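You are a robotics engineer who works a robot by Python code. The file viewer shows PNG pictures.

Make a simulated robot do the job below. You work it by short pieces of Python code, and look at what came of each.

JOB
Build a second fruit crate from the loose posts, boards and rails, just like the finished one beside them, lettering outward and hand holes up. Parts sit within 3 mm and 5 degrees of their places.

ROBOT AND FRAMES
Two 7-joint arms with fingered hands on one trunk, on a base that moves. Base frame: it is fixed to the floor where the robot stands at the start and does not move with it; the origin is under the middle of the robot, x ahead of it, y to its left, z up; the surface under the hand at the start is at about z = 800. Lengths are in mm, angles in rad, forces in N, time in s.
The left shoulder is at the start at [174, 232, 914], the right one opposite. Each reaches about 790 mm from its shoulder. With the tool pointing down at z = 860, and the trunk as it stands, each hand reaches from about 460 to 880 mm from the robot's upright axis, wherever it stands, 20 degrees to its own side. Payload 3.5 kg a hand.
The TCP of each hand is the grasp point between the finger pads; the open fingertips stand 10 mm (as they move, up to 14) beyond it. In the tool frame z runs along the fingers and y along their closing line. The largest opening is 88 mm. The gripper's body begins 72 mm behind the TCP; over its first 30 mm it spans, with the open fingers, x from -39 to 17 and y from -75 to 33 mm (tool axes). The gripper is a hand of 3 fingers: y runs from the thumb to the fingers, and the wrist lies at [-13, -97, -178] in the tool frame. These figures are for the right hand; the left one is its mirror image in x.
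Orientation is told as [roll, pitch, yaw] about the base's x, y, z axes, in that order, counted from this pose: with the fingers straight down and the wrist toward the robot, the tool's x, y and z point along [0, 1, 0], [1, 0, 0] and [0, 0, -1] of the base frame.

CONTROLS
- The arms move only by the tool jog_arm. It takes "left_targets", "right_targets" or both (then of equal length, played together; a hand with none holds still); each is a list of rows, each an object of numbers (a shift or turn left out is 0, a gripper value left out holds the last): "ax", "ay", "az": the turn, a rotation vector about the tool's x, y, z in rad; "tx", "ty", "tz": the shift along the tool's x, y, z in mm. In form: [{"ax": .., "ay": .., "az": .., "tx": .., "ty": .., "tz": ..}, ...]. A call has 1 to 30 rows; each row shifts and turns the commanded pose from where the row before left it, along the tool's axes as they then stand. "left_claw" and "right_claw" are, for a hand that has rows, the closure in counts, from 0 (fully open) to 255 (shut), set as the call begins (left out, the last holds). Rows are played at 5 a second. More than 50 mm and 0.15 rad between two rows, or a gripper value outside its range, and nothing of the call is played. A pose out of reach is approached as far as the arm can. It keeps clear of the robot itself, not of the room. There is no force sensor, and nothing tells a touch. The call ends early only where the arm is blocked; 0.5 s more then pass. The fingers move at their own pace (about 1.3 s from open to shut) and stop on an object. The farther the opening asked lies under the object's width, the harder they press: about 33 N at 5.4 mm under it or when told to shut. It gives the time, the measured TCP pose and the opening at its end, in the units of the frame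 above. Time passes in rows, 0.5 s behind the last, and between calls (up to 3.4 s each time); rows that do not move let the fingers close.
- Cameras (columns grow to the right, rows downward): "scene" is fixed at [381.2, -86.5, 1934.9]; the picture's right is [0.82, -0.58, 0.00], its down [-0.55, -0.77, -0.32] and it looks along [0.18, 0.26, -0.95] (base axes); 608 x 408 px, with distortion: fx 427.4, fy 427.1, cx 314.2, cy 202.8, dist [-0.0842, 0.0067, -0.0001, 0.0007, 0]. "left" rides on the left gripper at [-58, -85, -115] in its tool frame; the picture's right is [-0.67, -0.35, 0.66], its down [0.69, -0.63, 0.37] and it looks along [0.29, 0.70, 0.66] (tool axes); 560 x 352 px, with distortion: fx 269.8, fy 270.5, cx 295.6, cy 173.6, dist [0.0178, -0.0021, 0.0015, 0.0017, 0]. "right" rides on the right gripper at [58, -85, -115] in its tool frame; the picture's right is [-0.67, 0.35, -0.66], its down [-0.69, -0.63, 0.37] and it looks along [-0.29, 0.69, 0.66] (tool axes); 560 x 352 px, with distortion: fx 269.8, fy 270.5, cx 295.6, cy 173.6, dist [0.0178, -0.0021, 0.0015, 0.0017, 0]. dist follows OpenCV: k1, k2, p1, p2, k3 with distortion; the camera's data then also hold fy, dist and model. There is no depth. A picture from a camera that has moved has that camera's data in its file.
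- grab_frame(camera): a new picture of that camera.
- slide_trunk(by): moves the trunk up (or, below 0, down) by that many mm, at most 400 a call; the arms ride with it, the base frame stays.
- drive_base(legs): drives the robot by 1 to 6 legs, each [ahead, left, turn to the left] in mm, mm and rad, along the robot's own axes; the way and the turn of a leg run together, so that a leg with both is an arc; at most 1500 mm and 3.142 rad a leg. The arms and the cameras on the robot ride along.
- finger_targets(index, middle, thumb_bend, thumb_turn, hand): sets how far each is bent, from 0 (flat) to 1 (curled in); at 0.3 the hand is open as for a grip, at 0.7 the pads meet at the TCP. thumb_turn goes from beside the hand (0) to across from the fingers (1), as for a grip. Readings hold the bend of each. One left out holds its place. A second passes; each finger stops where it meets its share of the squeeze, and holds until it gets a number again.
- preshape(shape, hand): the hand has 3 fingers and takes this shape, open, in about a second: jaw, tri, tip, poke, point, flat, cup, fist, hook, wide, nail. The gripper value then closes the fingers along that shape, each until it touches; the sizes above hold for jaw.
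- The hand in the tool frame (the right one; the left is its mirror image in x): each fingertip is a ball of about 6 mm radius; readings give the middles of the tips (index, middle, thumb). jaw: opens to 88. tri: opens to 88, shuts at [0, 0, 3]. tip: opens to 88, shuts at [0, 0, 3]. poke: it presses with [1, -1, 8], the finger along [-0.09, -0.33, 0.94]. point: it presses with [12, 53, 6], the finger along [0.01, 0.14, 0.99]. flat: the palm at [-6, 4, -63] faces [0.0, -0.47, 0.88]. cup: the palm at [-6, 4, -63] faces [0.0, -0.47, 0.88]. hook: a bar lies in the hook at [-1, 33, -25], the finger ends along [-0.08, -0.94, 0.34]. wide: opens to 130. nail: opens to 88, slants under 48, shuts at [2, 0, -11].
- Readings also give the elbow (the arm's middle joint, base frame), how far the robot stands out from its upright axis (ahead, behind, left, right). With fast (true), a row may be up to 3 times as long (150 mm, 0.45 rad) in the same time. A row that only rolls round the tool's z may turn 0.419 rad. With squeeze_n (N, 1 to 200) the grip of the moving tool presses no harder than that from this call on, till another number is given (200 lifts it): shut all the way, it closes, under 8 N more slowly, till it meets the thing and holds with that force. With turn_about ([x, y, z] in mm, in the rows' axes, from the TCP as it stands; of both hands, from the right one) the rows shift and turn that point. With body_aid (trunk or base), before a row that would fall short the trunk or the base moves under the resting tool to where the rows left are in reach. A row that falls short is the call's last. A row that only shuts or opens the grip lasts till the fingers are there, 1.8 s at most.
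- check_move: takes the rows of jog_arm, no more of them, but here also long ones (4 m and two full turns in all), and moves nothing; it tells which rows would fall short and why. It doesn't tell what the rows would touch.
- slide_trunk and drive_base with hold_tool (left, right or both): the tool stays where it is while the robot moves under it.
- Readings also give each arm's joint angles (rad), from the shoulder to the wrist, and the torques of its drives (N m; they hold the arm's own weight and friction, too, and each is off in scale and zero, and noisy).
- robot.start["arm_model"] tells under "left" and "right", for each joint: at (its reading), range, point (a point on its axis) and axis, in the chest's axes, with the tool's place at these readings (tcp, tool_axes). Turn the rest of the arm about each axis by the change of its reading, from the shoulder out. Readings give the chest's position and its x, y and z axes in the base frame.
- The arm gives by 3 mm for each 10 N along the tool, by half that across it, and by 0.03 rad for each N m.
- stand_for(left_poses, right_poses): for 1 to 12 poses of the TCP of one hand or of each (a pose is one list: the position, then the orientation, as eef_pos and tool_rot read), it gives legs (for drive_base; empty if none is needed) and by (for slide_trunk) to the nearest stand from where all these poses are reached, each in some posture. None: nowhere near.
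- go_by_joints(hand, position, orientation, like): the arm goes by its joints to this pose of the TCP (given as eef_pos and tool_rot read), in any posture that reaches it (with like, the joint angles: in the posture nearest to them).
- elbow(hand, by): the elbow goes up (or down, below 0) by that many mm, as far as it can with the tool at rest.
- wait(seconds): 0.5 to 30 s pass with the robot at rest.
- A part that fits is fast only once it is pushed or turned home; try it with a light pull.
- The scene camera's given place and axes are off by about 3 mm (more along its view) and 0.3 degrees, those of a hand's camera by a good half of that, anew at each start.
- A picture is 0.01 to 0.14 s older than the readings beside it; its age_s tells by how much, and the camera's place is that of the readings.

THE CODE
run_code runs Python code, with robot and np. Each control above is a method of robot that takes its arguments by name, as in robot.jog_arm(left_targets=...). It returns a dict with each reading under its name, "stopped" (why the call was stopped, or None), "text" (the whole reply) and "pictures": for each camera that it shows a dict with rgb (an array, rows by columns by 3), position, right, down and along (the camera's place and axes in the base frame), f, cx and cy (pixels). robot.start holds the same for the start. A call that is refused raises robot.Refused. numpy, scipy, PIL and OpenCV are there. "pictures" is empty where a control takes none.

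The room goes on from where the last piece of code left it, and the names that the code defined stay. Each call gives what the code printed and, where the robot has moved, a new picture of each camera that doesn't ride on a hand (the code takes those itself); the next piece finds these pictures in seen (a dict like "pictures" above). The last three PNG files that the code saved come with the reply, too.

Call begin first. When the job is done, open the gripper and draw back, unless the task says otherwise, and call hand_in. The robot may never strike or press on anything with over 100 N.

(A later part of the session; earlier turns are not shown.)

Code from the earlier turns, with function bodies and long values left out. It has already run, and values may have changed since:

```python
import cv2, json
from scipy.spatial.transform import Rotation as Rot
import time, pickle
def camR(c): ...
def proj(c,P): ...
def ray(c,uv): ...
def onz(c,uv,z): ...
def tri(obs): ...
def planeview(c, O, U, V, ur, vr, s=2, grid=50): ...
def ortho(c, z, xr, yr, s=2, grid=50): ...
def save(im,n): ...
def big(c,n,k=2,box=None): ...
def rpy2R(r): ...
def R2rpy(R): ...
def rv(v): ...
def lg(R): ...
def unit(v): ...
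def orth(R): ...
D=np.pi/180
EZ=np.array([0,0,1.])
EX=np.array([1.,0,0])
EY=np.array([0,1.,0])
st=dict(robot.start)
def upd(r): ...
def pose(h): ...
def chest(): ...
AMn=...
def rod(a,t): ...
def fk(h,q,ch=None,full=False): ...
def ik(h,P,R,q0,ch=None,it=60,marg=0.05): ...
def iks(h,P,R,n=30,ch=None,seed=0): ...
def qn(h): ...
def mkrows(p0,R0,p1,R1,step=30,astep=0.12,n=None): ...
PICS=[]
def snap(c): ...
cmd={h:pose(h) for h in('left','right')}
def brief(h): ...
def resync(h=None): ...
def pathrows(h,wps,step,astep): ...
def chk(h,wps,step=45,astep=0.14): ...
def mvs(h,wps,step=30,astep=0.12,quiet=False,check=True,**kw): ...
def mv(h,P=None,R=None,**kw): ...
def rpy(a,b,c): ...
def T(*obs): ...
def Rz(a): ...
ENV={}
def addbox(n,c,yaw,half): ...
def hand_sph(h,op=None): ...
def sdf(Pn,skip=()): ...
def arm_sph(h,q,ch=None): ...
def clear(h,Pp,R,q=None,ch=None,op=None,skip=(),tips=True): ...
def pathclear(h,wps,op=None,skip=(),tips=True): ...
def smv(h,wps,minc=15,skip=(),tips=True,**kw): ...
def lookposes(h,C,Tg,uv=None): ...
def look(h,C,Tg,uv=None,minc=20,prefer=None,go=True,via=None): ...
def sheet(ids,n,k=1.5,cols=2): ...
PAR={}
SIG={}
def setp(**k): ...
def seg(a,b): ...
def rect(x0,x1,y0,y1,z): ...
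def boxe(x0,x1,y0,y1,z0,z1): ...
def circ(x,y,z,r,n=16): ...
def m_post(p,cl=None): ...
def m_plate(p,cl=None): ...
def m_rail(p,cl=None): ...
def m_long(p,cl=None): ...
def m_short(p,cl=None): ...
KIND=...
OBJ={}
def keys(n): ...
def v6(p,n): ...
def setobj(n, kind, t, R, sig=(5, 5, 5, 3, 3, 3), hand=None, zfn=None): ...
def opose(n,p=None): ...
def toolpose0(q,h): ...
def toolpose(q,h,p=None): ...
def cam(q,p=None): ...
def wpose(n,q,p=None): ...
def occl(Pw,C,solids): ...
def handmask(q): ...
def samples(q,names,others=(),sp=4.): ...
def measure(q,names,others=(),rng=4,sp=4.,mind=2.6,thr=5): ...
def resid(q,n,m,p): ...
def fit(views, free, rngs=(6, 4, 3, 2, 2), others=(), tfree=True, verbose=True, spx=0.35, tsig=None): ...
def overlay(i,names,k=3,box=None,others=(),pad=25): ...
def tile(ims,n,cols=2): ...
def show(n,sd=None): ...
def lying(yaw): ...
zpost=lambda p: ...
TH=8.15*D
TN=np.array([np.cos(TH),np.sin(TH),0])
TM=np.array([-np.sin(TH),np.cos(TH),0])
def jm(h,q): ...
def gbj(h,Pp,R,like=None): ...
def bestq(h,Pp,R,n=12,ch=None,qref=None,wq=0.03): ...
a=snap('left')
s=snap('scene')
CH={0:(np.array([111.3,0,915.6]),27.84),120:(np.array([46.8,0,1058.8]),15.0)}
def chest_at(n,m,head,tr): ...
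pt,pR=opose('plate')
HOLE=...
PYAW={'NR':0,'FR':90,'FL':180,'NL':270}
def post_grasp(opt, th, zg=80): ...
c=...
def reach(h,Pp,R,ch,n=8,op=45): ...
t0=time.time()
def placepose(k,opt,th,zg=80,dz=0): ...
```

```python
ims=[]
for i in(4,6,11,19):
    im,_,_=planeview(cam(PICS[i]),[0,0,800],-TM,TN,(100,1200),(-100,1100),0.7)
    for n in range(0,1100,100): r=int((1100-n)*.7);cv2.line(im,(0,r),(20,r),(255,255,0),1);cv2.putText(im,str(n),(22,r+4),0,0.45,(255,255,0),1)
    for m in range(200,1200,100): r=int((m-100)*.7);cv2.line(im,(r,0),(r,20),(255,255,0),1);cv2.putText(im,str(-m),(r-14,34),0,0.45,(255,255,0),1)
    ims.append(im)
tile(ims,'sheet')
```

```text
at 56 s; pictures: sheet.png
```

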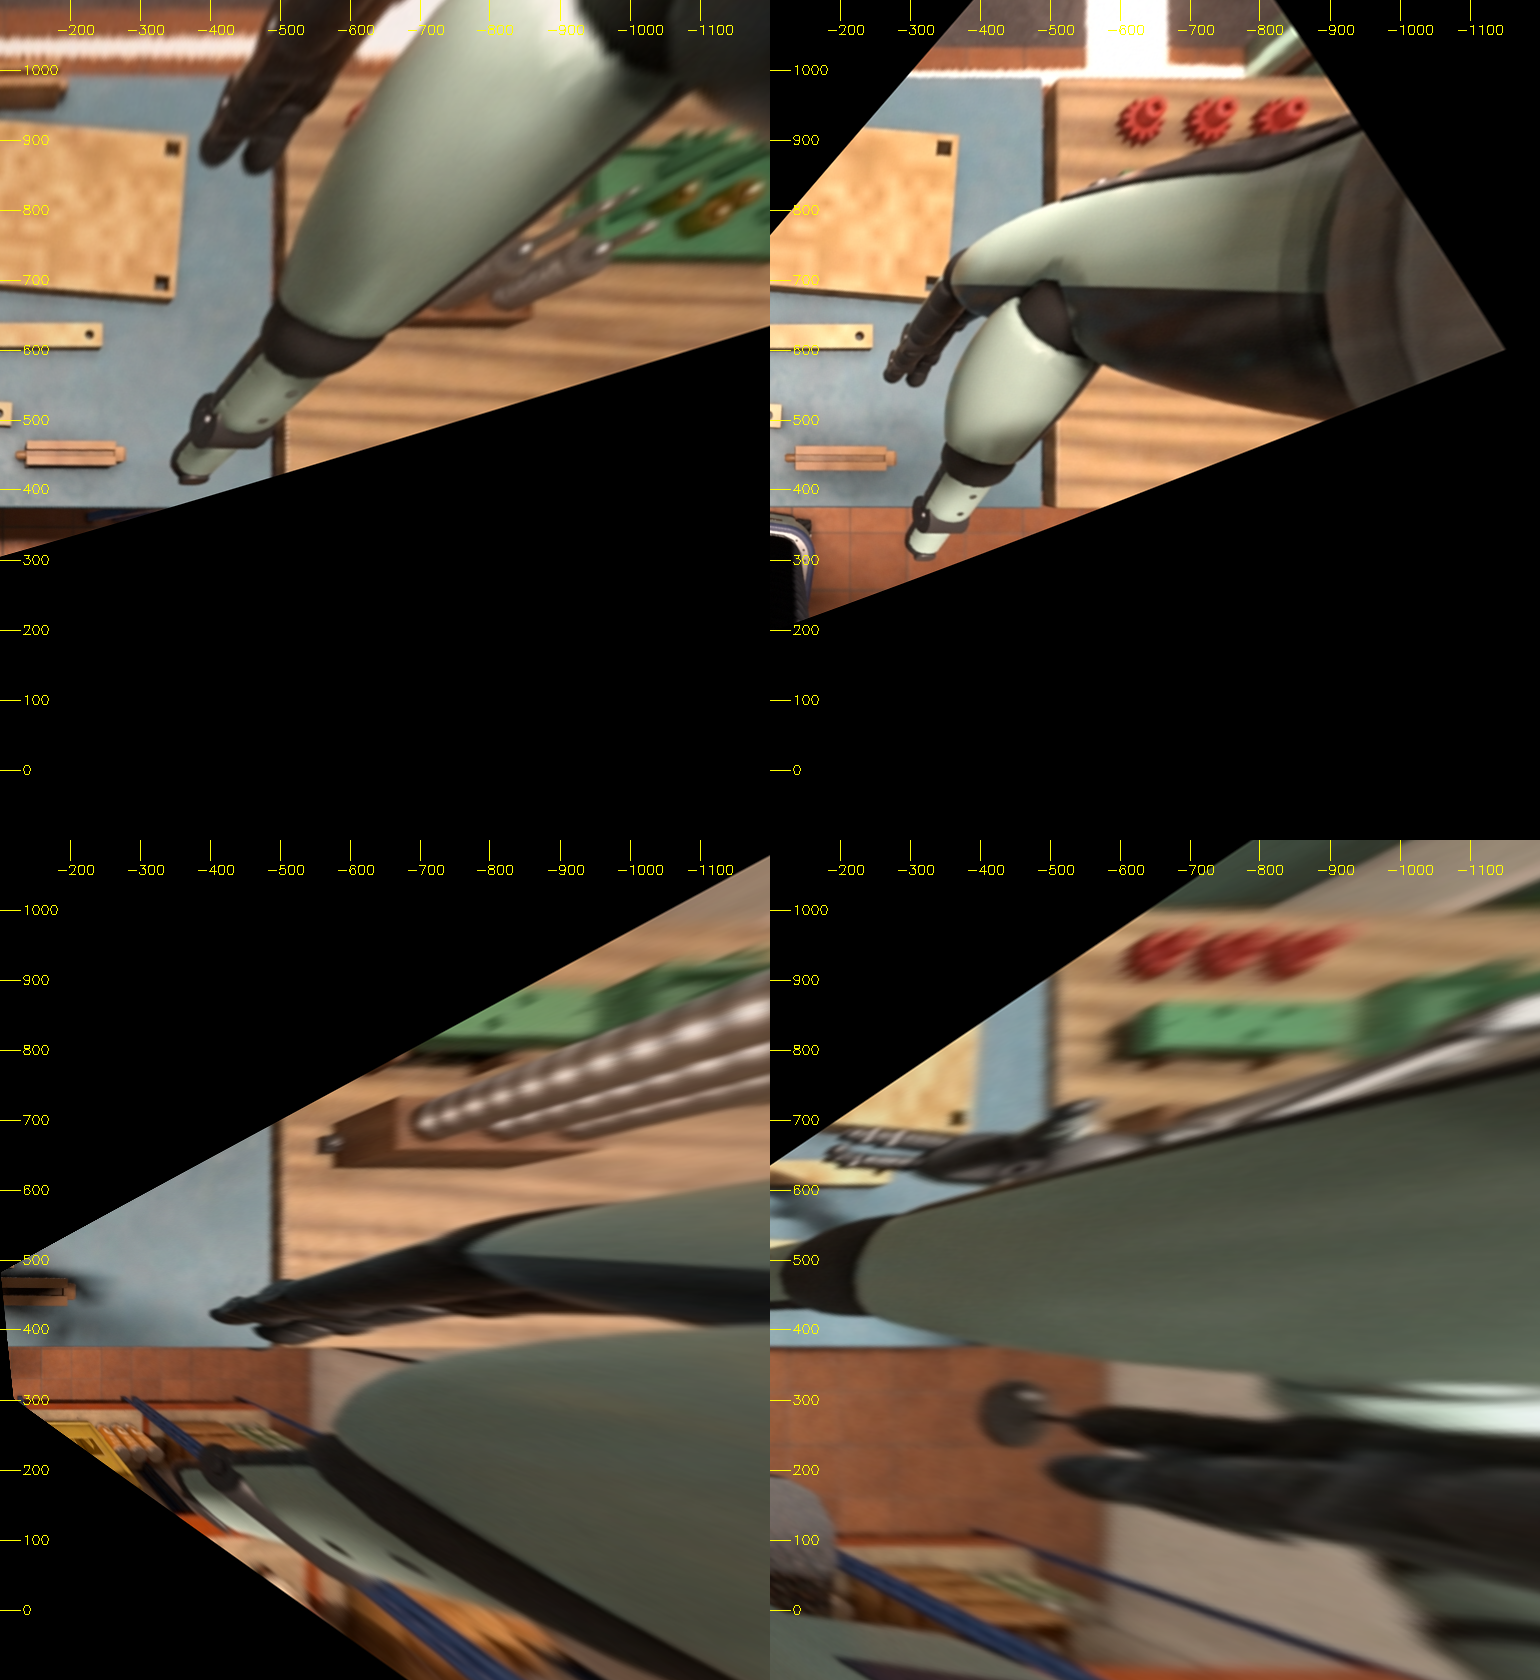

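```python
addbox('bench2',TN*684+TM*-1000+EZ*770,8.15,[310,500,31]);addbox('stuff',TN*790+TM*-950+EZ*900,8.15,[170,390,110])
def envobj(n):
    t,R=opose(n);k=OBJ[n]['kind']
    if k=='post': ENV[n]=(t+R[:,2]*59,R,np.array([16,16,75.]))
    if k=='rail': ENV[n]=(t+R[:,2]*7,R,np.array([111,16,7.]))
    if k in('long','short'): ENV[n]=(t+R[:,2]*60,R,np.array([4,124 if k=='long' else 84,61.]))
for k in 'ABCD': ENV.pop('post'+k,None);envobj(k)
for k in('r1','r2'):envobj(k)
def brod(a,t):
    K=np.array([[0,-a[2],a[1]],[a[2],0,-a[0]],[-a[1],a[0],0]]);return np.eye(3)+np.sin(t)[:,None,None]*K+(1-np.cos(t))[:,None,None]*(K@K)
def bfk(h,q):
    m=AMn[h];N=len(q);R=np.tile(np.eye(3),(N,1,1));p=np.zeros((N,3));pts=[];axs=[]
    for i in range(7):
        pts.append(R@m['pt'][i]+p);axs.append(R@m['ax'][i]);Ri=brod(m['ax'][i],q[:,i]-m['at'][i])
        p=p+np.einsum('nij,nj->ni',R,m['pt'][i]-Ri@m['pt'][i]);R=R@Ri
    return R@m['tcp']+p,R@m['R'],np.stack(pts,1),np.stack(axs,1)
def bik(h,Pc,Rc,q,it=45):
    rg=AMn[h]['rg'];mid=rg.mean(1);hw=(rg[:,1]-rg[:,0])/2
    for k in range(it):
        p,r,pts,axs=bfk(h,q);e=np.c_[(Pc-p)/300,Rot.from_matrix(Rc@r.transpose(0,2,1)).as_rotvec()]
        J=np.concatenate([np.cross(axs,p[:,None]-pts)/300,axs],2).transpose(0,2,1)
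        Ji=J.transpose(0,2,1)@np.linalg.inv(J@J.transpose(0,2,1)+(0.01 if k<it-8 else 0.001)*np.eye(6))
        dq=(Ji@e[...,None])[...,0]
        if k<it-8:
            g=-np.sign(q-mid)*np.clip(np.abs(q-mid)-(hw-0.7),0,None)*0.7;dq+=g-(Ji@(J@g[...,None]))[...,0]
        dq*=np.minimum(1,0.5/np.abs(dq).max(1))[:,None];q=np.clip(q+dq,rg[:,0],rg[:,1])
    return q,np.linalg.norm(e,axis=1)<5e-3,pts
def standscores(h,Pp,R,stands,ns=10,seed=0):
    rs=np.random.RandomState(seed);rg=AMn[h]['rg'];chs=[chest_at(*s) if len(s)==4 else s for s in stands]
    cp=np.repeat([c[0] for c in chs],ns,0);cR=np.repeat([c[1] for c in chs],ns,0)
    Pc=np.einsum('nji,nj->ni',cR,Pp-cp);Rc=cR.transpose(0,2,1)@R
    q,ok,pts=bik(h,Pc,Rc,rs.uniform(rg[:,0],rg[:,1],(len(cp),7)))
    mg=np.minimum(np.minimum(q-rg[:,0],rg[:,1]-q).min(1),q[:,3]-0.3)
    S=np.concatenate([pts[:,a,None]+(pts[:,b,None]-pts[:,a,None])*np.linspace(0,1,n)[None,:,None] for a,b,n in((2,3,4),(3,4,2),(4,5,4))],1)
    self_=((np.abs(S[:,3:,1])<215)&(S[:,3:,0]<200)&(S[:,3:,2]<430)).any(1)
    W=np.einsum('nij,nkj->nki',cR,S)+cp[:,None];ca=(sdf(W.reshape(-1,3))[0]-55).reshape(len(q),-1).min(1)
    sc=np.where(ok&(ca>20)&~self_,np.minimum(mg,ca/100),-1).reshape(-1,ns);j=sc.argmax(1)
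    return sc.max(1),q.reshape(-1,ns,7)[np.arange(len(j)),j]
STANDS=[(n-abs(hd)*0.9,m,hd,120) for n in(140,20) for m in range(-650,751,100) for hd in(-20,0,20)]
def beststand(h,poses,stands=STANDS,k=4):
    r=[standscores(h,p,R,stands) for p,R in poses];sc=np.min([x[0] for x in r],0);o=np.argsort(-sc)[:k]
    return [(round(float(sc[i]),2),stands[i][:3]) for i in o]
def pickpose(n,opt,th,zg=80):
    t,R=opose(n);g,G=post_grasp(opt,th,zg);return t+R@g+EZ*2,R@G
t0=time.time()
for k,h,opt,th in[('FL','left',1,15),('FL','left',1,45),('FL','right',1,45),('NL','left',1,60),('NL','right',2,60),('NL','left',1,50),('NR','left',1,15),('NR','left',1,45),('NR','right',2,45),('FR','left',1,15),('FR','right',2,45)]:
    pp=placepose(k,opt,th,dz=15);print(k,h,opt,th,clear(h,*pp,op=32)[:2],beststand(h,[pp]))
for n,h,opt,th in[('A','left',1,60),('B','left',1,45),('B','right',2,45),('C','left',1,15),('C','left',1,40),('D','right',2,45),('D','right',2,60)]:
    pp=pickpose(n,opt,th);print(n,h,opt,th,clear(h,*pp,op=55,skip=(n,),tips=False)[:2],beststand(h,[pp]))
print(time.time()-t0)
```

```text
FL left 1 15 (np.float64(46.1), 'plate') [(0.97, (122.0, -550, -20)), (0.8, (122.0, -250, -20)), (0.77, (122.0, -450, -20)), (0.69, (140.0, -450, 0))]
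FL left 1 45 (np.float64(73.2), 'D') [(0.93, (122.0, -450, -20)), (0.89, (122.0, -550, -20)), (0.84, (122.0, -250, -20)), (0.71, (140.0, -450, 0))]
FL right 1 45 (np.float64(69.9), 'D') [(1.06, (122.0, 50, 20)), (0.99, (122.0, -150, 20)), (0.92, (122.0, 150, 20)), (0.9, (122.0, -50, 20))]
NL left 1 60 (np.float64(36.0), 'crate') [(0.7, (122.0, -550, -20)), (0.7, (122.0, -450, -20)), (0.61, (140.0, -550, 0)), (0.48, (122.0, -650, -20))]
NL right 2 60 (np.float64(16.9), 'crate') [(0.44, (122.0, 450, 20)), (0.39, (140.0, 350, 0)), (0.38, (140.0, 250, 0)), (0.35, (122.0, 150, 20))]
NL left 1 50 (np.float64(37.9), 'crate') [(0.72, (122.0, -450, -20)), (0.7, (122.0, -550, -20)), (0.49, (122.0, -350, -20)), (0.46, (140.0, -450, 0))]
NR left 1 15 (np.float64(46.1), 'plate') [(0.64, (122.0, -450, -20)), (0.49, (122.0, -150, -20)), (0.44, (140.0, -450, 0)), (0.36, (140.0, -350, 0))]
NR left 1 45 (np.float64(82.4), 'plate') [(0.82, (122.0, -250, -20)), (0.7, (122.0, -450, -20)), (0.67, (140.0, -450, 0)), (0.65, (122.0, -150, -20))]
NR right 2 45 (np.float64(82.4), 'plate') [(1.04, (122.0, 250, -20)), (0.87, (20.0, -50, 0)), (0.87, (20.0, 250, 0)), (0.82, (20.0, 50, 0))]
FR left 1 15 (np.float64(46.1), 'plate') [(0.97, (122.0, -650, -20)), (0.95, (140.0, -650, 0)), (0.92, (140.0, -450, 0)), (0.75, (140.0, -250, 0))]
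FR right 2 45 (np.float64(82.4), 'plate') [(0.79, (122.0, 50, 20)), (0.69, (122.0, -50, 20)), (0.68, (140.0, -50, 0)), (0.59, (140.0, 50, 0))]
A left 1 60 (np.float64(7.6), 'r1') [(0.4, (140.0, -550, 0)), (0.4, (140.0, -450, 0)), (0.4, (2.0, -550, -20)), (0.4, (2.0, -250, 20))]
B left 1 45 (np.float64(30.2), 'table') [(0.86, (20.0, -550, 0)), (0.84, (2.0, -450, 20)), (0.72, (2.0, -550, -20)), (0.7, (122.0, -550, -20))]
B right 2 45 (np.float64(30.2), 'table') [(0.58, (2.0, 750, -20)), (0.54, (2.0, 150, 20)), (0.47, (2.0, 650, -20)), (0.46, (2.0, 550, -20))]
C left 1 15 (np.float64(42.8), 'table') [(0.14, (122.0, 350, -20)), (-1.0, (122.0, -650, -20)), (-1.0, (122.0, -650, 20)), (-1.0, (140.0, -650, 0))]
C left 1 40 (np.float64(33.0), 'table') [(-1.0, (122.0, -650, -20)), (-1.0, (140.0, -650, 0)), (-1.0, (122.0, -650, 20)), (-1.0, (122.0, -550, -20))]
D right 2 45 (np.float64(22.0), 'plate') [(0.29, (122.0, -50, 20)), (0.26, (122.0, -150, 20)), (-1.0, (122.0, -650, -20)), (-1.0, (140.0, -650, 0))]
D right 2 60 (np.float64(6.6), 'plate') [(0.04, (122.0, -150, 20)), (-0.1, (122.0, -50, 20)), (-1.0, (122.0, -650, -20)), (-1.0, (140.0, -650, 0))]
9.489513635635376
at 56 s; pictures: none, as the robot has not moved
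```

```python
def base():
    x,y,hd=st['robot x, y, heading'];return np.array([x,y,0.]),Rz(hd),hd
def rb(p): b,R,_=base();return b+R@np.array(p,float)
def rbR(R): return base()[1]@R
def drive_to(n,m,head,turn_first=True):
    b,R,hd=base();tgt=TN*n+TM*m;h1=TH+head*D;dh=(h1-hd+np.pi)%(2*np.pi)-np.pi
    d=(Rz(h1) if turn_first else R).T@(tgt-b);legs=[[float(d[0]),float(d[1]),0.]] if np.linalg.norm(d)>3 else []
    if abs(dh)>0.01: legs=[[0,0,float(dh)]]+legs if turn_first else legs+[[0,0,float(dh)]]
    if legs:
        r=upd(robot.drive_base(legs=legs))
        if r['stopped']:print('STOP',r['stopped'])
    upd(robot.wait(seconds=1));resync();b,R,hd=base();print('base n,m,head',round(b@TN,1),round(b@TM,1),round((hd-TH)/D,1),'chest',st['chest position'],'out',st['stands out'])
smv('right',[([560,-60,1080],None)])
for h,sy in(('right',-1),('left',1)):
    b=bestq(h,rb([400,sy*270,1130]),rbR(rpy(0,15,0)),14);print(b)
pp=pickpose('B',1,45);pu=(pp[0]+EZ*150,pp[1])
ss=[(n,m,hd,120) for hd in(0,-20) for n in(-80,20,120) for m in range(-400,201,100)]
sc=np.minimum(standscores('left',*pp,ss,16)[0],standscores('left',*pu,ss,16)[0]);print(sc.reshape(6,-1))
print(standscores('left',*pp,[(20,-200,0,120),(20,-100,0,120)],20))
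print(standscores('left',*placepose('FL',1,45,dz=15),[(122,-450,-20,120),(122,-350,-20,120),(122,-250,-20,120)],20))
```

```text
right pos [ 562.8  -60.2 1081.1] rpy [114.2  62.   20.8] dev [ 2.8 -0.2  1.1] [-0.18 -0.06 -0.24] open 87.5 q [ 1.29  1.15 -0.69  1.83 -1.38  0.9  -1.19] stop None
(np.float64(0.295962036978327), array([ 2.87,  1.66, -1.99,  2.05, -1.77,  1.89, -2.89]), np.float64(398.6664030719789))
(np.float64(0.31634012618627305), array([ 0.07,  2.25,  0.77,  1.91,  2.67, -1.78,  1.31]), np.float64(336.8803889264593))
[[ 0.79  0.57  0.37  0.28  0.29  0.46  0.41]
 [ 0.6   0.27  0.02 -1.   -1.    0.14  0.43]
 [ 0.4   0.04 -1.   -1.   -1.   -1.   -1.  ]
 [ 0.82  0.46  0.2   0.1   0.1   0.14  0.3 ]
 [ 0.62  0.22 -1.   -1.   -1.   -1.    0.12]
 [ 0.53  0.12 -1.   -1.   -1.   -1.   -1.  ]]
(array([0.14, 0.05]), array([[ 0.08,  0.45,  0.29,  2.38,  0.47, -1.85,  2.31],
       [ 0.17,  0.21,  0.01,  2.47,  0.19, -2.05,  2.37]]))
(array([0.67, 0.66, 0.86]), array([[ 0.98,  1.35, -0.55,  1.35,  0.98, -1.58,  0.71],
       [ 1.41,  1.32, -1.15,  1.41,  1.16, -1.69,  1.04],
       [ 1.82,  1.12, -1.7 ,  1.33,  1.38, -1.68,  1.27]]))
at 58 s; pictures: scene
```

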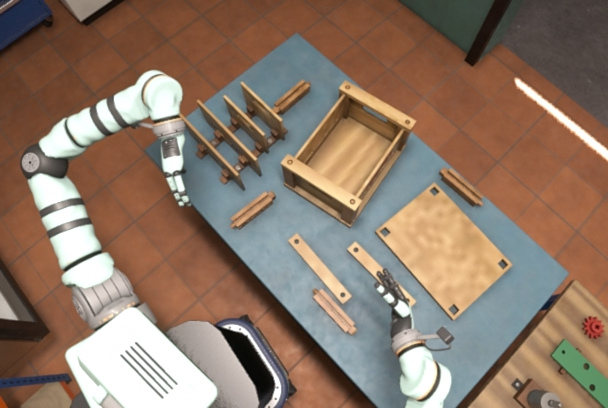

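```python
smv('right',[([450,-250,1120],rpy(30,45,0))])
drive_to(-50,-350,0)
print(st['robot x, y, heading'])
a=snap('left');b=snap('right');s=snap('scene')
tile([overlay(a['id'],['r1','r2','A','B','plate'],1.6),overlay(b['id'],['r1','r2','A','plate'],1.6)],'sheet')
```

```text
right pos [ 450.5 -249.5 1121.1] rpy [30.  45.  -0.4] dev [0.5 0.5 1.1] [ 0.02 -0.02 -0.42] open 87.5 q [ 1.8   1.49 -0.97  1.6  -1.7   2.25 -2.84] stop None
base n,m,head -49.0 -352.0 0.2 chest [45.6, -348.6, 1065.8] out [537.0, 246.0, 591.0, 542.0]
[1.4, -355.4, 0.146]
at 66 s; pictures: scene, sheet.png
```

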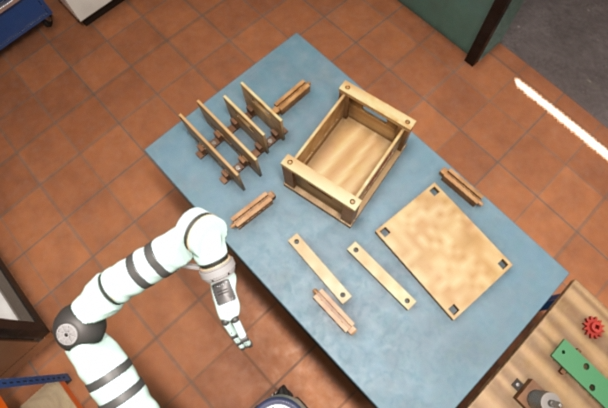

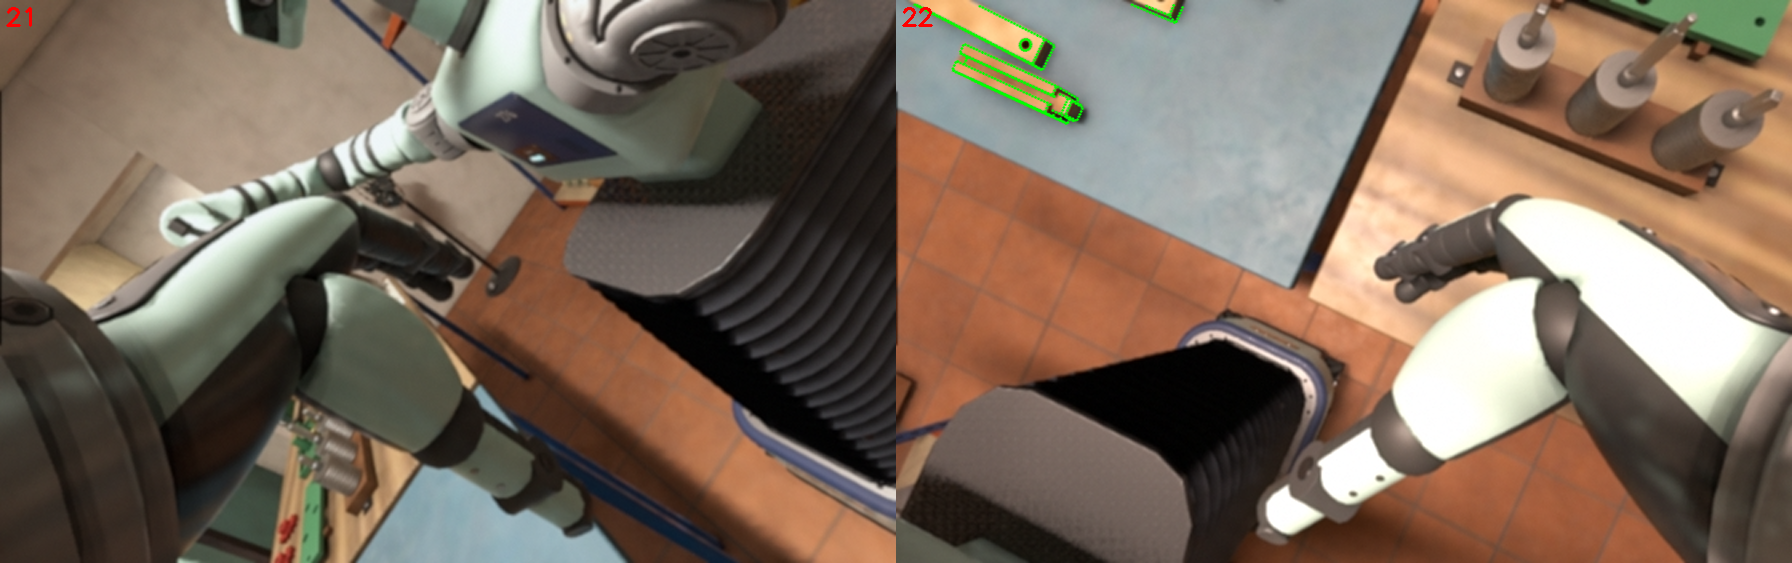

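```python
def qbest(h,Pp,R,ns=40,qref=None,wq=0.04):
    sc,q=standscores(h,Pp,R,[chest()]*ns,1);qr=qn(h) if qref is None else qref
    v=np.where(sc>0,np.minimum(sc,0.6)-wq*np.abs(q-qr).sum(1),-9);i=v.argmax();return sc[i],q[i]
def claw(h,c,sq=None):
    kw={h+'_targets':[dict(tx=0.)],h+'_claw':int(c)}
    if sq: kw['squeeze_n']=sq
    r=upd(robot.jog_arm(**kw));print(h,'opening',st[h+'_opening'],st[h+'_fingertips'],st[h+'_bend'],r['stopped']);return r
def settle(s=0.8): upd(robot.wait(seconds=s))
pp=pickpose('B',1,45)
sc,q=qbest('left',*pp);print(sc,q)
P1=pp[0]+EZ*250
sc,q1=qbest('left',P1,pp[1],qref=q,wq=0.1);print(sc,q1)
smv('left',[(cmd['left'][0]+EZ*60,None)])
gbj('left',P1,pp[1],q1)
resync('left')
smv('left',[(pp[0]+EZ*110,pp[1])],claw=85);settle();brief('left')
a=snap('left');print(st['left_fingertips'])
sd=fit([(a['id'],['B','r1'])],['B'],rngs=(4,3,2));show('B',sd);print(v6(PAR,'T%dl'%a['id']))
save(overlay(a['id'],['B','r1','b1'],3),'left')
```

```text
0.6962293942172963 [ 0.48  0.33  0.8   1.82  0.43 -1.46  1.53]
0.582487568818614 [ 1.17  0.54  0.94  1.85  0.52 -2.28  1.52]
left pos [ 284.8   35.5 1132.7] rpy [   1.6  -21.3 -103.7] dev [-1.5  0.9 -1.6] [0.07 0.04 0.09] open 87.8 q [-0.19  1.92  0.79  1.58 -1.02  2.34  0.88] stop None
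left pos [ 427.9  300.2 1067.8] rpy [-45.   -0.2  94.3] dev [-0.2 -0.  -0. ] [ 0.23 -0.02 -0.15] open 87.9 q [ 1.72  0.29  1.41  1.88 -0.25 -1.76  0.66] stop None
left pos [428.7 300.  928. ] rpy [-44.8   0.1  94.8] dev [ 0.6 -0.2  0.2] [-0.07  0.19  0.37] open 55.3 q [ 1.46  0.13  1.59  1.94 -0.03 -1.56  0.56] stop None
left pos [427.5 300.7 928.5] rpy [-44.7   0.2  94.8] dev [-0.6  0.5  0.7] [-0.2   0.29  0.37] open 56.2 q [ 1.46  0.13  1.59  1.95 -0.04 -1.56  0.56] stop None
[[-5.2, 34.7, 2.5], [9.3, 34.6, 3.1], [0.3, -36.1, 2.5]]
24/B:n211 m0.10
B t [507.5  307.06 815.83] x [0.076, -0.997, 0.0] z [-0.997, -0.076, 0.0] yaw -85.61 d [-1.5  -0.94  0.    0.    0.   -0.61] sd [0.48 0.49 0.   0.   0.   0.1 ]
[ 0.01  0.01 -0.4   0.03  0.03  0.  ]
at 76 s; pictures: scene, left.png
```

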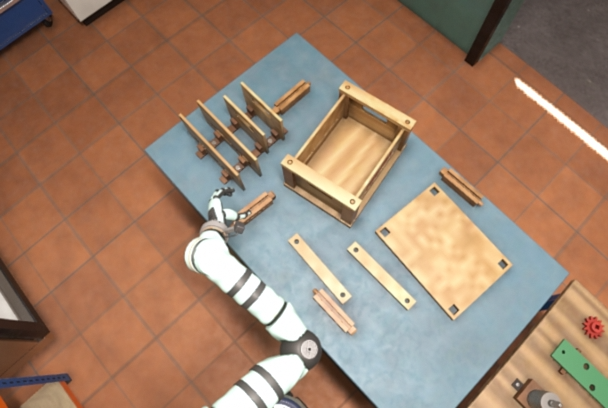

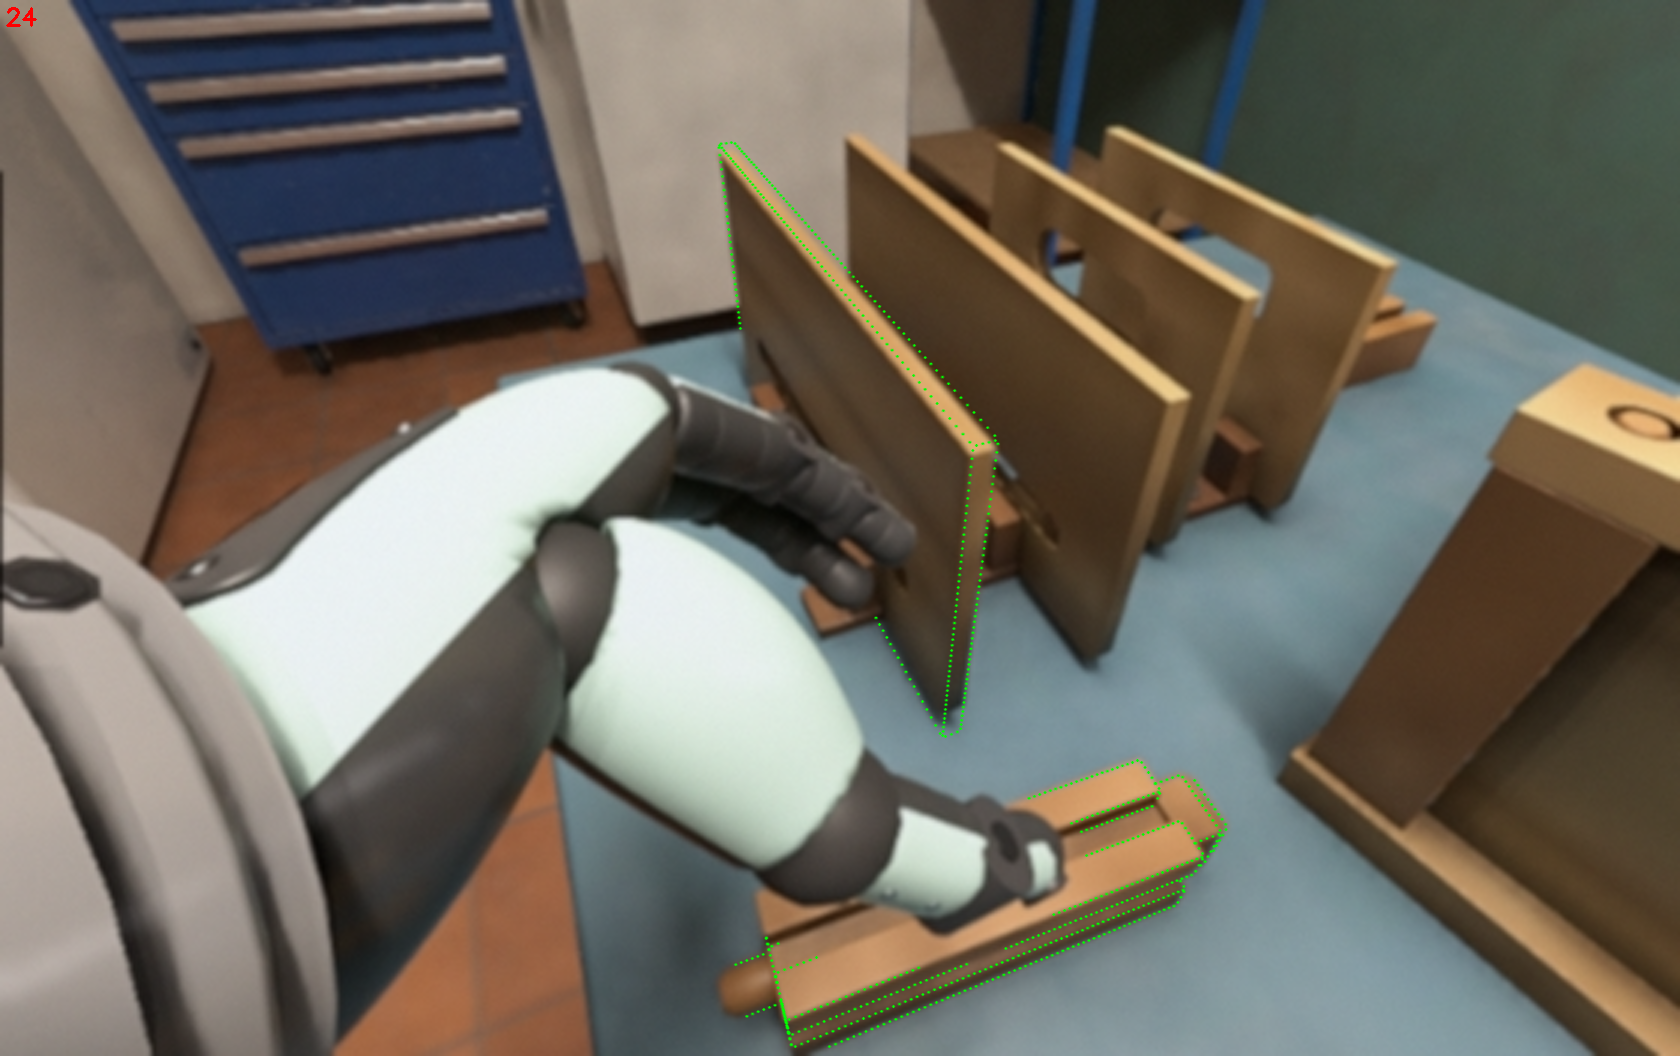

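```python
def servo(h,Pp,R,tol=0.6,atol=0.25,n=3,quiet=False,**kw):
    # go there, then take out what the readings still show
    for i in range(n):
        p,r=pose(h);e=Pp-p;w=lg(R@r.T)
        if np.linalg.norm(e)<tol and np.linalg.norm(w)<atol*D: break
        mv(h,cmd[h][0]+e,rv(w)@cmd[h][1],quiet=True,check=False,**kw);settle(0.5)
    p,r=pose(h)
    if not quiet:print('servo err',(p-Pp).round(1),np.degrees(lg(r@R.T)).round(2))
print(st['left_elbow'])
pp=pickpose('B',1,45)
smv('left',[(pp[0]+EZ*40,pp[1])],skip=('B',),step=20);print(st['left_elbow']);settle(.5)
servo('left',pp[0]+EZ*35,pp[1])
mv('left',cmd['left'][0]-EZ*35,step=10);settle(.5);print(st['left_elbow'],pose('left')[0]-pp[0])
a=snap('left')
claw('left',255,25);settle(.5);brief('left')
b=snap('left')
tile([overlay(a['id'],['B'],1.7),overlay(b['id'],['B'],1.7)],'sheet')
```

```text
[347.9, -76.6, 962.8]
left pos [426.8 300.2 856.6] rpy [-44.7   0.2  94.7] dev [-0.9 -0.7 -1.2] [-0.2   0.29  0.32] open 56.5 q [ 1.32  0.06  1.65  1.9   0.07 -1.41  0.52] stop None
[324.5, -87.2, 915.9]
servo err [ 0.1  0.3 -0.5] [-0.07  0.19 -0.02]
left pos [425.8 301.  818.6] rpy [-44.8   0.1  94.4] dev [-1.5 -0.1  1.2] [-0.32  0.35  0.2 ] open 56.5 q [ 1.24  0.04  1.67  1.85  0.13 -1.33  0.49] stop None
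[311.6, -90.1, 893.7] [-2.03 -0.04  0.87]
left opening 27.0 [[-5.1, 18.3, 2.9], [9.3, 18.7, 2.9], [0.0, -19.3, 2.1]] [0.6, 0.59, 0.57, 1.0] None
left pos [426.2 300.1 818. ] rpy [-44.8  -0.1  94.4] dev [-1.1 -1.   0.6] [-0.2   0.36  0.2 ] open 23.5 q [ 1.24  0.04  1.67  1.85  0.13 -1.33  0.49] stop None
at 85 s; pictures: scene, sheet.png
```

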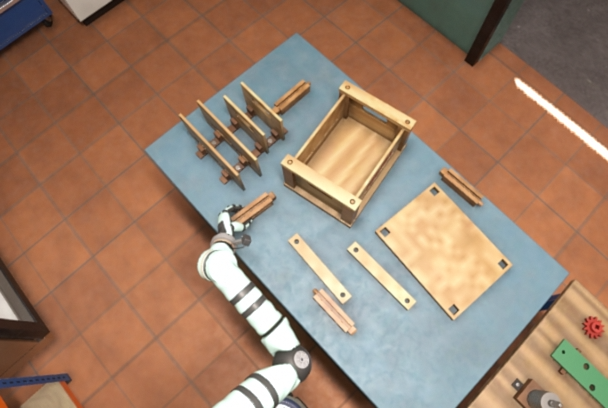

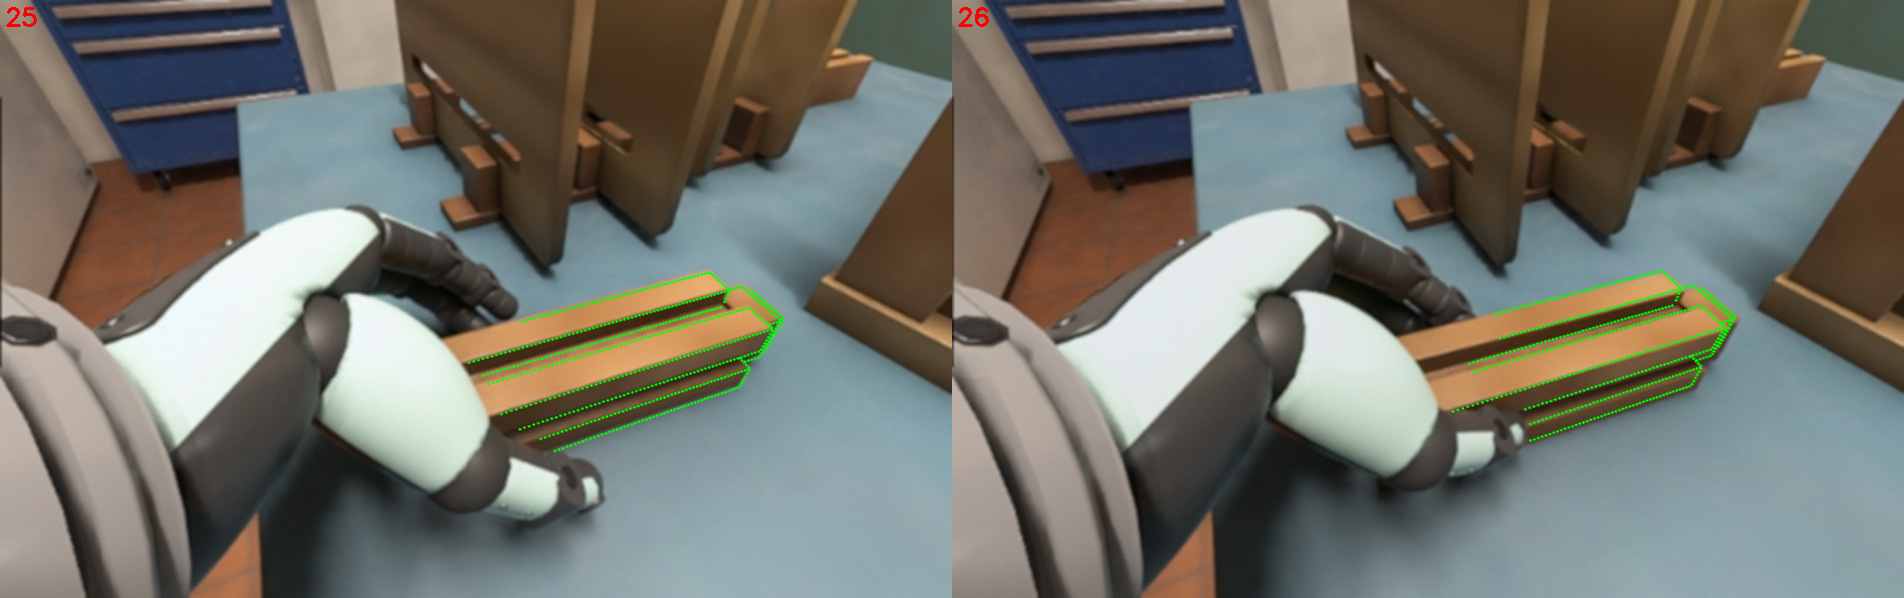

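```python
def attach(n,h,newname=None,sig=(3,3,3,4,4,4)):
    t,R=opose(n);p,r=pose(h);setobj(newname or n+'h',OBJ[n]['kind'],r.T@(t-p),r.T@R,sig,hand=h);ENV.pop(n,None)
def rebase(n,sig=None):
    t,R=opose(n);o=OBJ[n];setobj(n,o['kind'],t,R,sig or [SIG[k] for k in keys(n)],hand=o['hand'],zfn=o['zfn'])
attach('B','left')
print(st['left_fingertips'])
mv('left',cmd['left'][0]+EZ*24,step=8);mv('left',cmd['left'][0]+EZ*80,step=25);settle()
a=snap('left');print(st['left_fingertips'],st['left_opening'])
sd=fit([(a['id'],['Bh'])],['Bh'],rngs=(6,4,3,2,2));show('Bh',sd)
save(overlay(a['id'],['Bh'],5,(220,100,520,320)),'left')
```

```text
[[-6.6, 18.4, 3.2], [9.8, 17.7, 3.1], [0.2, -18.0, 1.3]]
left pos [427.4 300.4 841.6] rpy [-44.7   0.1  94.4] dev [ 0.1 -0.7  0.2] [-0.32  0.41  0.2 ] open 23.1 q [ 1.28  0.05  1.66  1.88  0.1  -1.39  0.51] stop None
left pos [427.8 302.1 921.4] rpy [-44.7   0.1  94.4] dev [ 0.5  1.  -0. ] [-0.32  0.41  0.2 ] open 23.1 q [ 1.44  0.14  1.59  1.93 -0.01 -1.56  0.56] stop None
[[-5.7, 16.7, 3.3], [9.1, 18.2, 2.7], [0.2, -18.0, 1.3]] 23.1
27/Bh:n147 m0.85
Bh t [-56.66   2.57  59.08] x [-0.083, -0.996, -0.02] z [0.732, -0.048, -0.68] yaw -94.79 d [-0.29  1.82  0.04  1.04 -2.   -4.75] sd [0.2  0.44 0.84 0.39 0.74 0.49]
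at 88 s; pictures: scene, left.png
```

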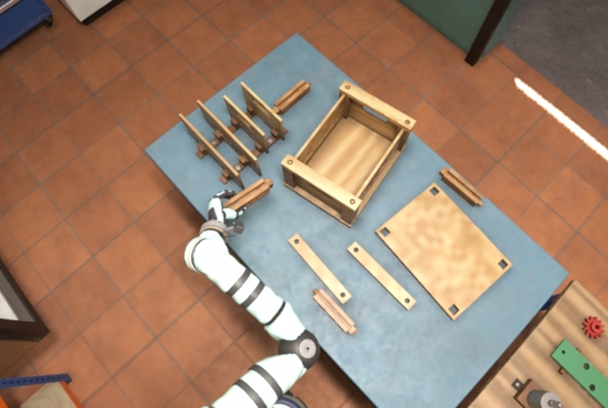

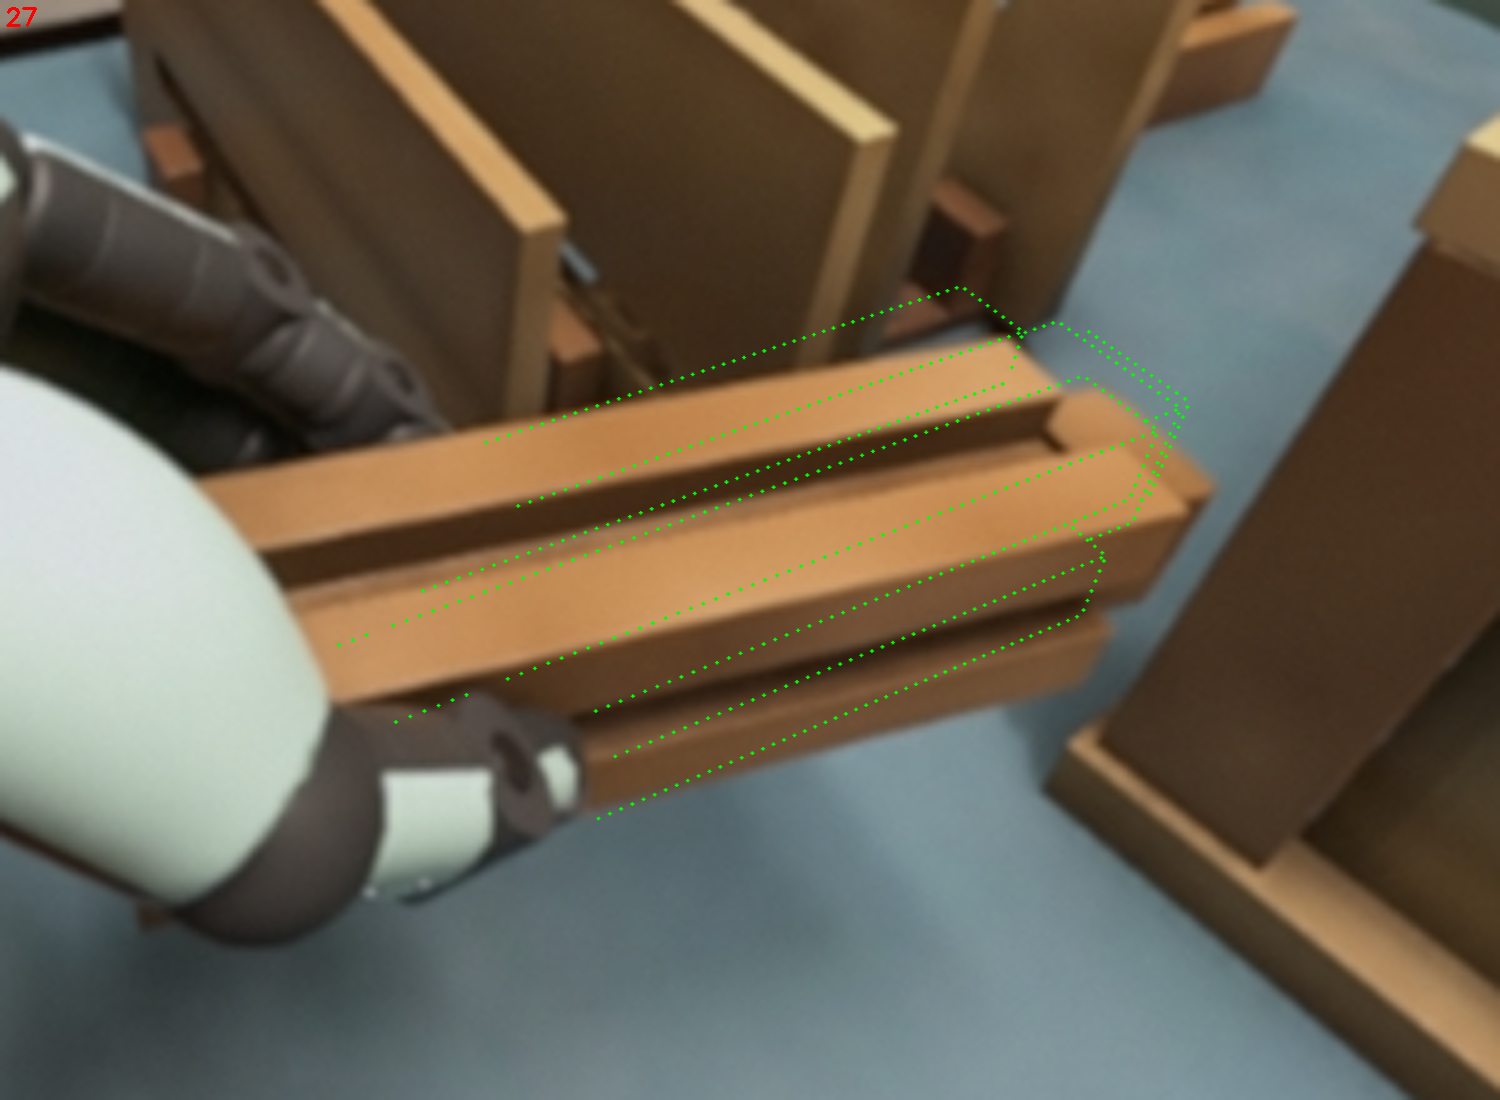

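```python
def coarse(ids,n,ts=2.,rs=6.,centre=None,others=(),N=1500,seed=0,flat=False):
    rng=np.random.RandomState(seed);o=OBJ[n]
    for blur,f in((2.0,1),(1.3,0.4),(0.9,0.15)):
        t,R=opose(n);c0=(np.zeros(3) if o['hand'] else t) if centre is None else np.array(centre,float)
        v=rng.randn(N,6)*np.r_[np.ones(3)*ts,np.ones(3)*rs*D]*f;v[0]=0
        if flat: v[:,2:5]=0
        dR=Rot.from_rotvec(v[:,3:]).as_matrix();T_=c0+dR@(t-c0)+v[:,:3];R_=dR@R;sc=np.zeros(N)
        for i in ids:
            q=PICS[i];c=cam(q);S=samples(q,[n],others,6.)[n]
            if len(S['ei'])==0: continue
            tw,Rw=wpose(n,q);E=KIND[o['kind']][0](PAR,(c['position']-tw)@Rw)[0][S['ei']];L=E[:,0]+(E[:,1]-E[:,0])*S['s'][:,None]
            W=np.einsum('nij,kj->nki',R_,L)+T_[:,None]
            if o['hand']: tt,RR=toolpose(q,o['hand']);W=W@RR.T+tt
            uv=np.nan_to_num(proj(c,W)).astype(np.float32);im=cv2.GaussianBlur(q['rgb'].astype(np.float32),(0,0),blur)
            gx=cv2.Sobel(im,-1,1,0)/8;gy=cv2.Sobel(im,-1,0,1)/8
            g=cv2.remap(gx,uv[...,0],uv[...,1],1)*(-S['tg'][None,:,1,None])+cv2.remap(gy,uv[...,0],uv[...,1],1)*S['tg'][None,:,0,None]
            cnt=np.bincount(S['ei'])[S['ei']];w=np.minimum(1,(6/cnt)**0.5)
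            sc+=(np.sqrt(np.linalg.norm(g,axis=2))*w).sum(1)
        j=sc.argmax();setobj(n,o['kind'],T_[j],R_[j],[SIG[k] for k in keys(n)],hand=o['hand'],zfn=o['zfn'])
def inhand(n,ids,ts=1.5,rs=5,extra=(),search=True,free=()):
    if search: coarse(ids,n,ts,rs)
    else: rebase(n)
    sd=fit([(i,[n]+list(extra)) for i in ids],[n]+list(free),rngs=(3,2,2));show(n,sd);return sd
g,G=post_grasp(1,45);setobj('Bh','post',-G.T@g+[0,0,2],G.T,(3,3,3,4,4,4),hand='left');show('Bh')
inhand('Bh',[27])
settle(2);b=snap('left');inhand('Bh',[b['id']],search=False)
save(overlay(b['id'],['Bh'],5,(220,100,520,320)),'left')
```

```text
Bh t [-56.57   0.    58.57] x [0.0, -1.0, 0.0] z [0.707, 0.0, -0.707] yaw -90.00 d [0. 0. 0. 0. 0. 0.] 
27/Bh:n285 m0.15
Bh t [-53.21  -4.79  61.08] x [0.02, -0.999, -0.047] z [0.666, 0.049, -0.745] yaw -88.86 d [ 0.16 -0.83 -1.09  0.39  0.16 -0.23] sd [0.08 0.21 0.47 0.22 0.36 0.21]
28/Bh:n281 m0.16
Bh t [-53.6   -3.86  61.03] x [0.002, -0.999, -0.048] z [0.666, 0.038, -0.745] yaw -89.88 d [-0.39  0.93 -0.05  0.06  0.03 -1.02] sd [0.08 0.21 0.48 0.22 0.37 0.21]
at 90 s; pictures: scene, left.png
```

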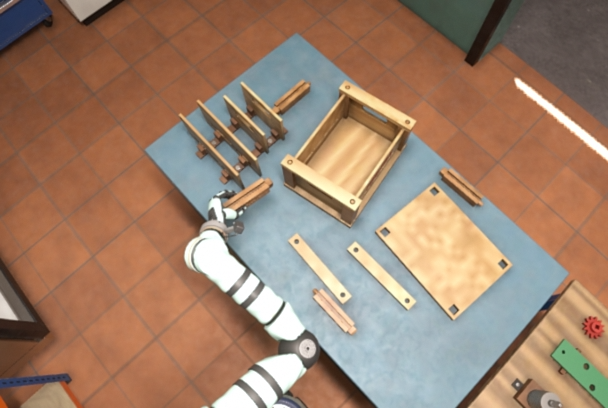

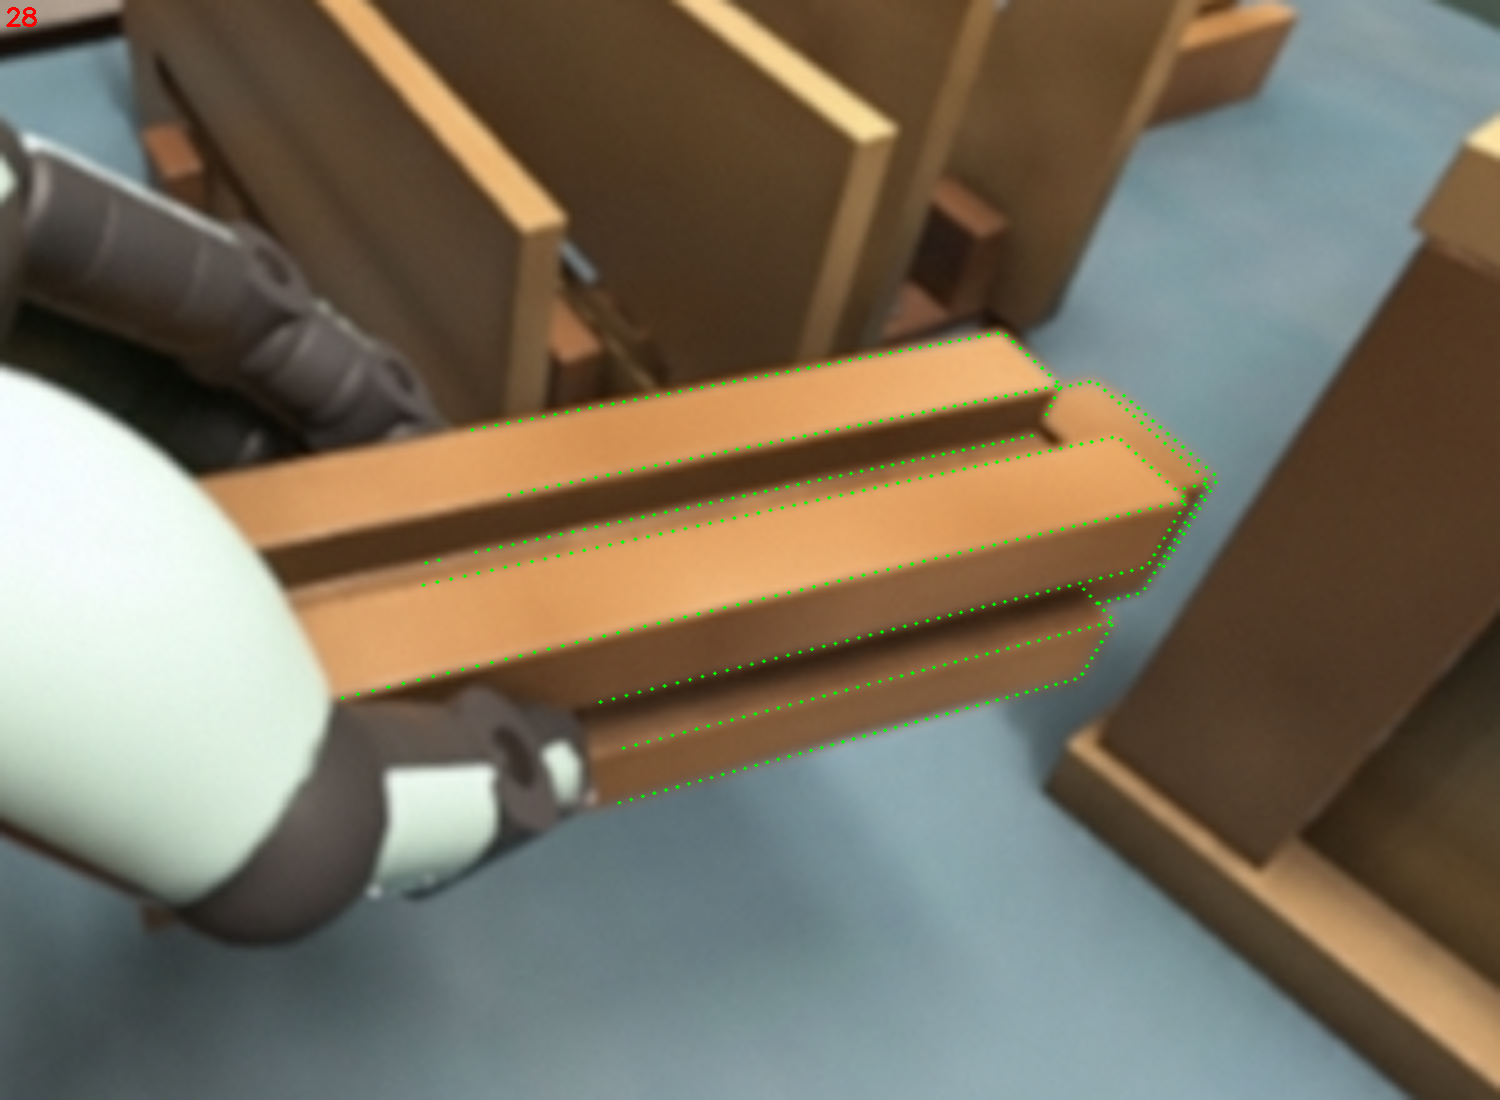

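```python
def toolfor(n,t,R):
    ti,Ri=opose(n);Rt=R@Ri.T;return t-Rt@ti,Rt
def seat(k,dz=0): return HOLE[k]+EZ*dz,opose('plate')[1]@Rz(PYAW[k]*D)
mv('left',cmd['left'][0]+EZ*200);print(st['left_elbow'])
drive_to(120,-300,-20)
Pp,R=toolfor('Bh',*seat('FL',20));sc,q=qbest('left',Pp,R,wq=0.02);print(sc,q,Pp)
sc,q1=qbest('left',Pp+EZ*170+[-60,0,0],R,qref=q,wq=0.1);print(sc,q1)
print(chk('left',[(Pp+EZ*170+[-60,0,0],R)]))
```

```text
left pos [ 430.2  301.4 1123.7] rpy [-45.2   0.   94.1] dev [2.9 0.3 2.3] [-0.23 -0.04 -0.08] open 22.7 q [ 1.83  0.36  1.34  1.78 -0.34 -1.8   0.72] stop None
[364.8, -48.6, 1099.9]
base n,m,head 120.9 -300.1 -20.3 chest [204.5, -291.6, 1068.2] out [538.0, 261.0, 639.0, 543.0]
0.6017137473377224 [ 1.42  1.24 -1.13  1.4   1.15 -1.71  1.11] [893.19  53.18 918.68]
0.6937841099638904 [ 1.62  1.4  -0.95  1.6   1.53 -2.17  1.13]
every row is in reach
at 96 s; pictures: scene
```

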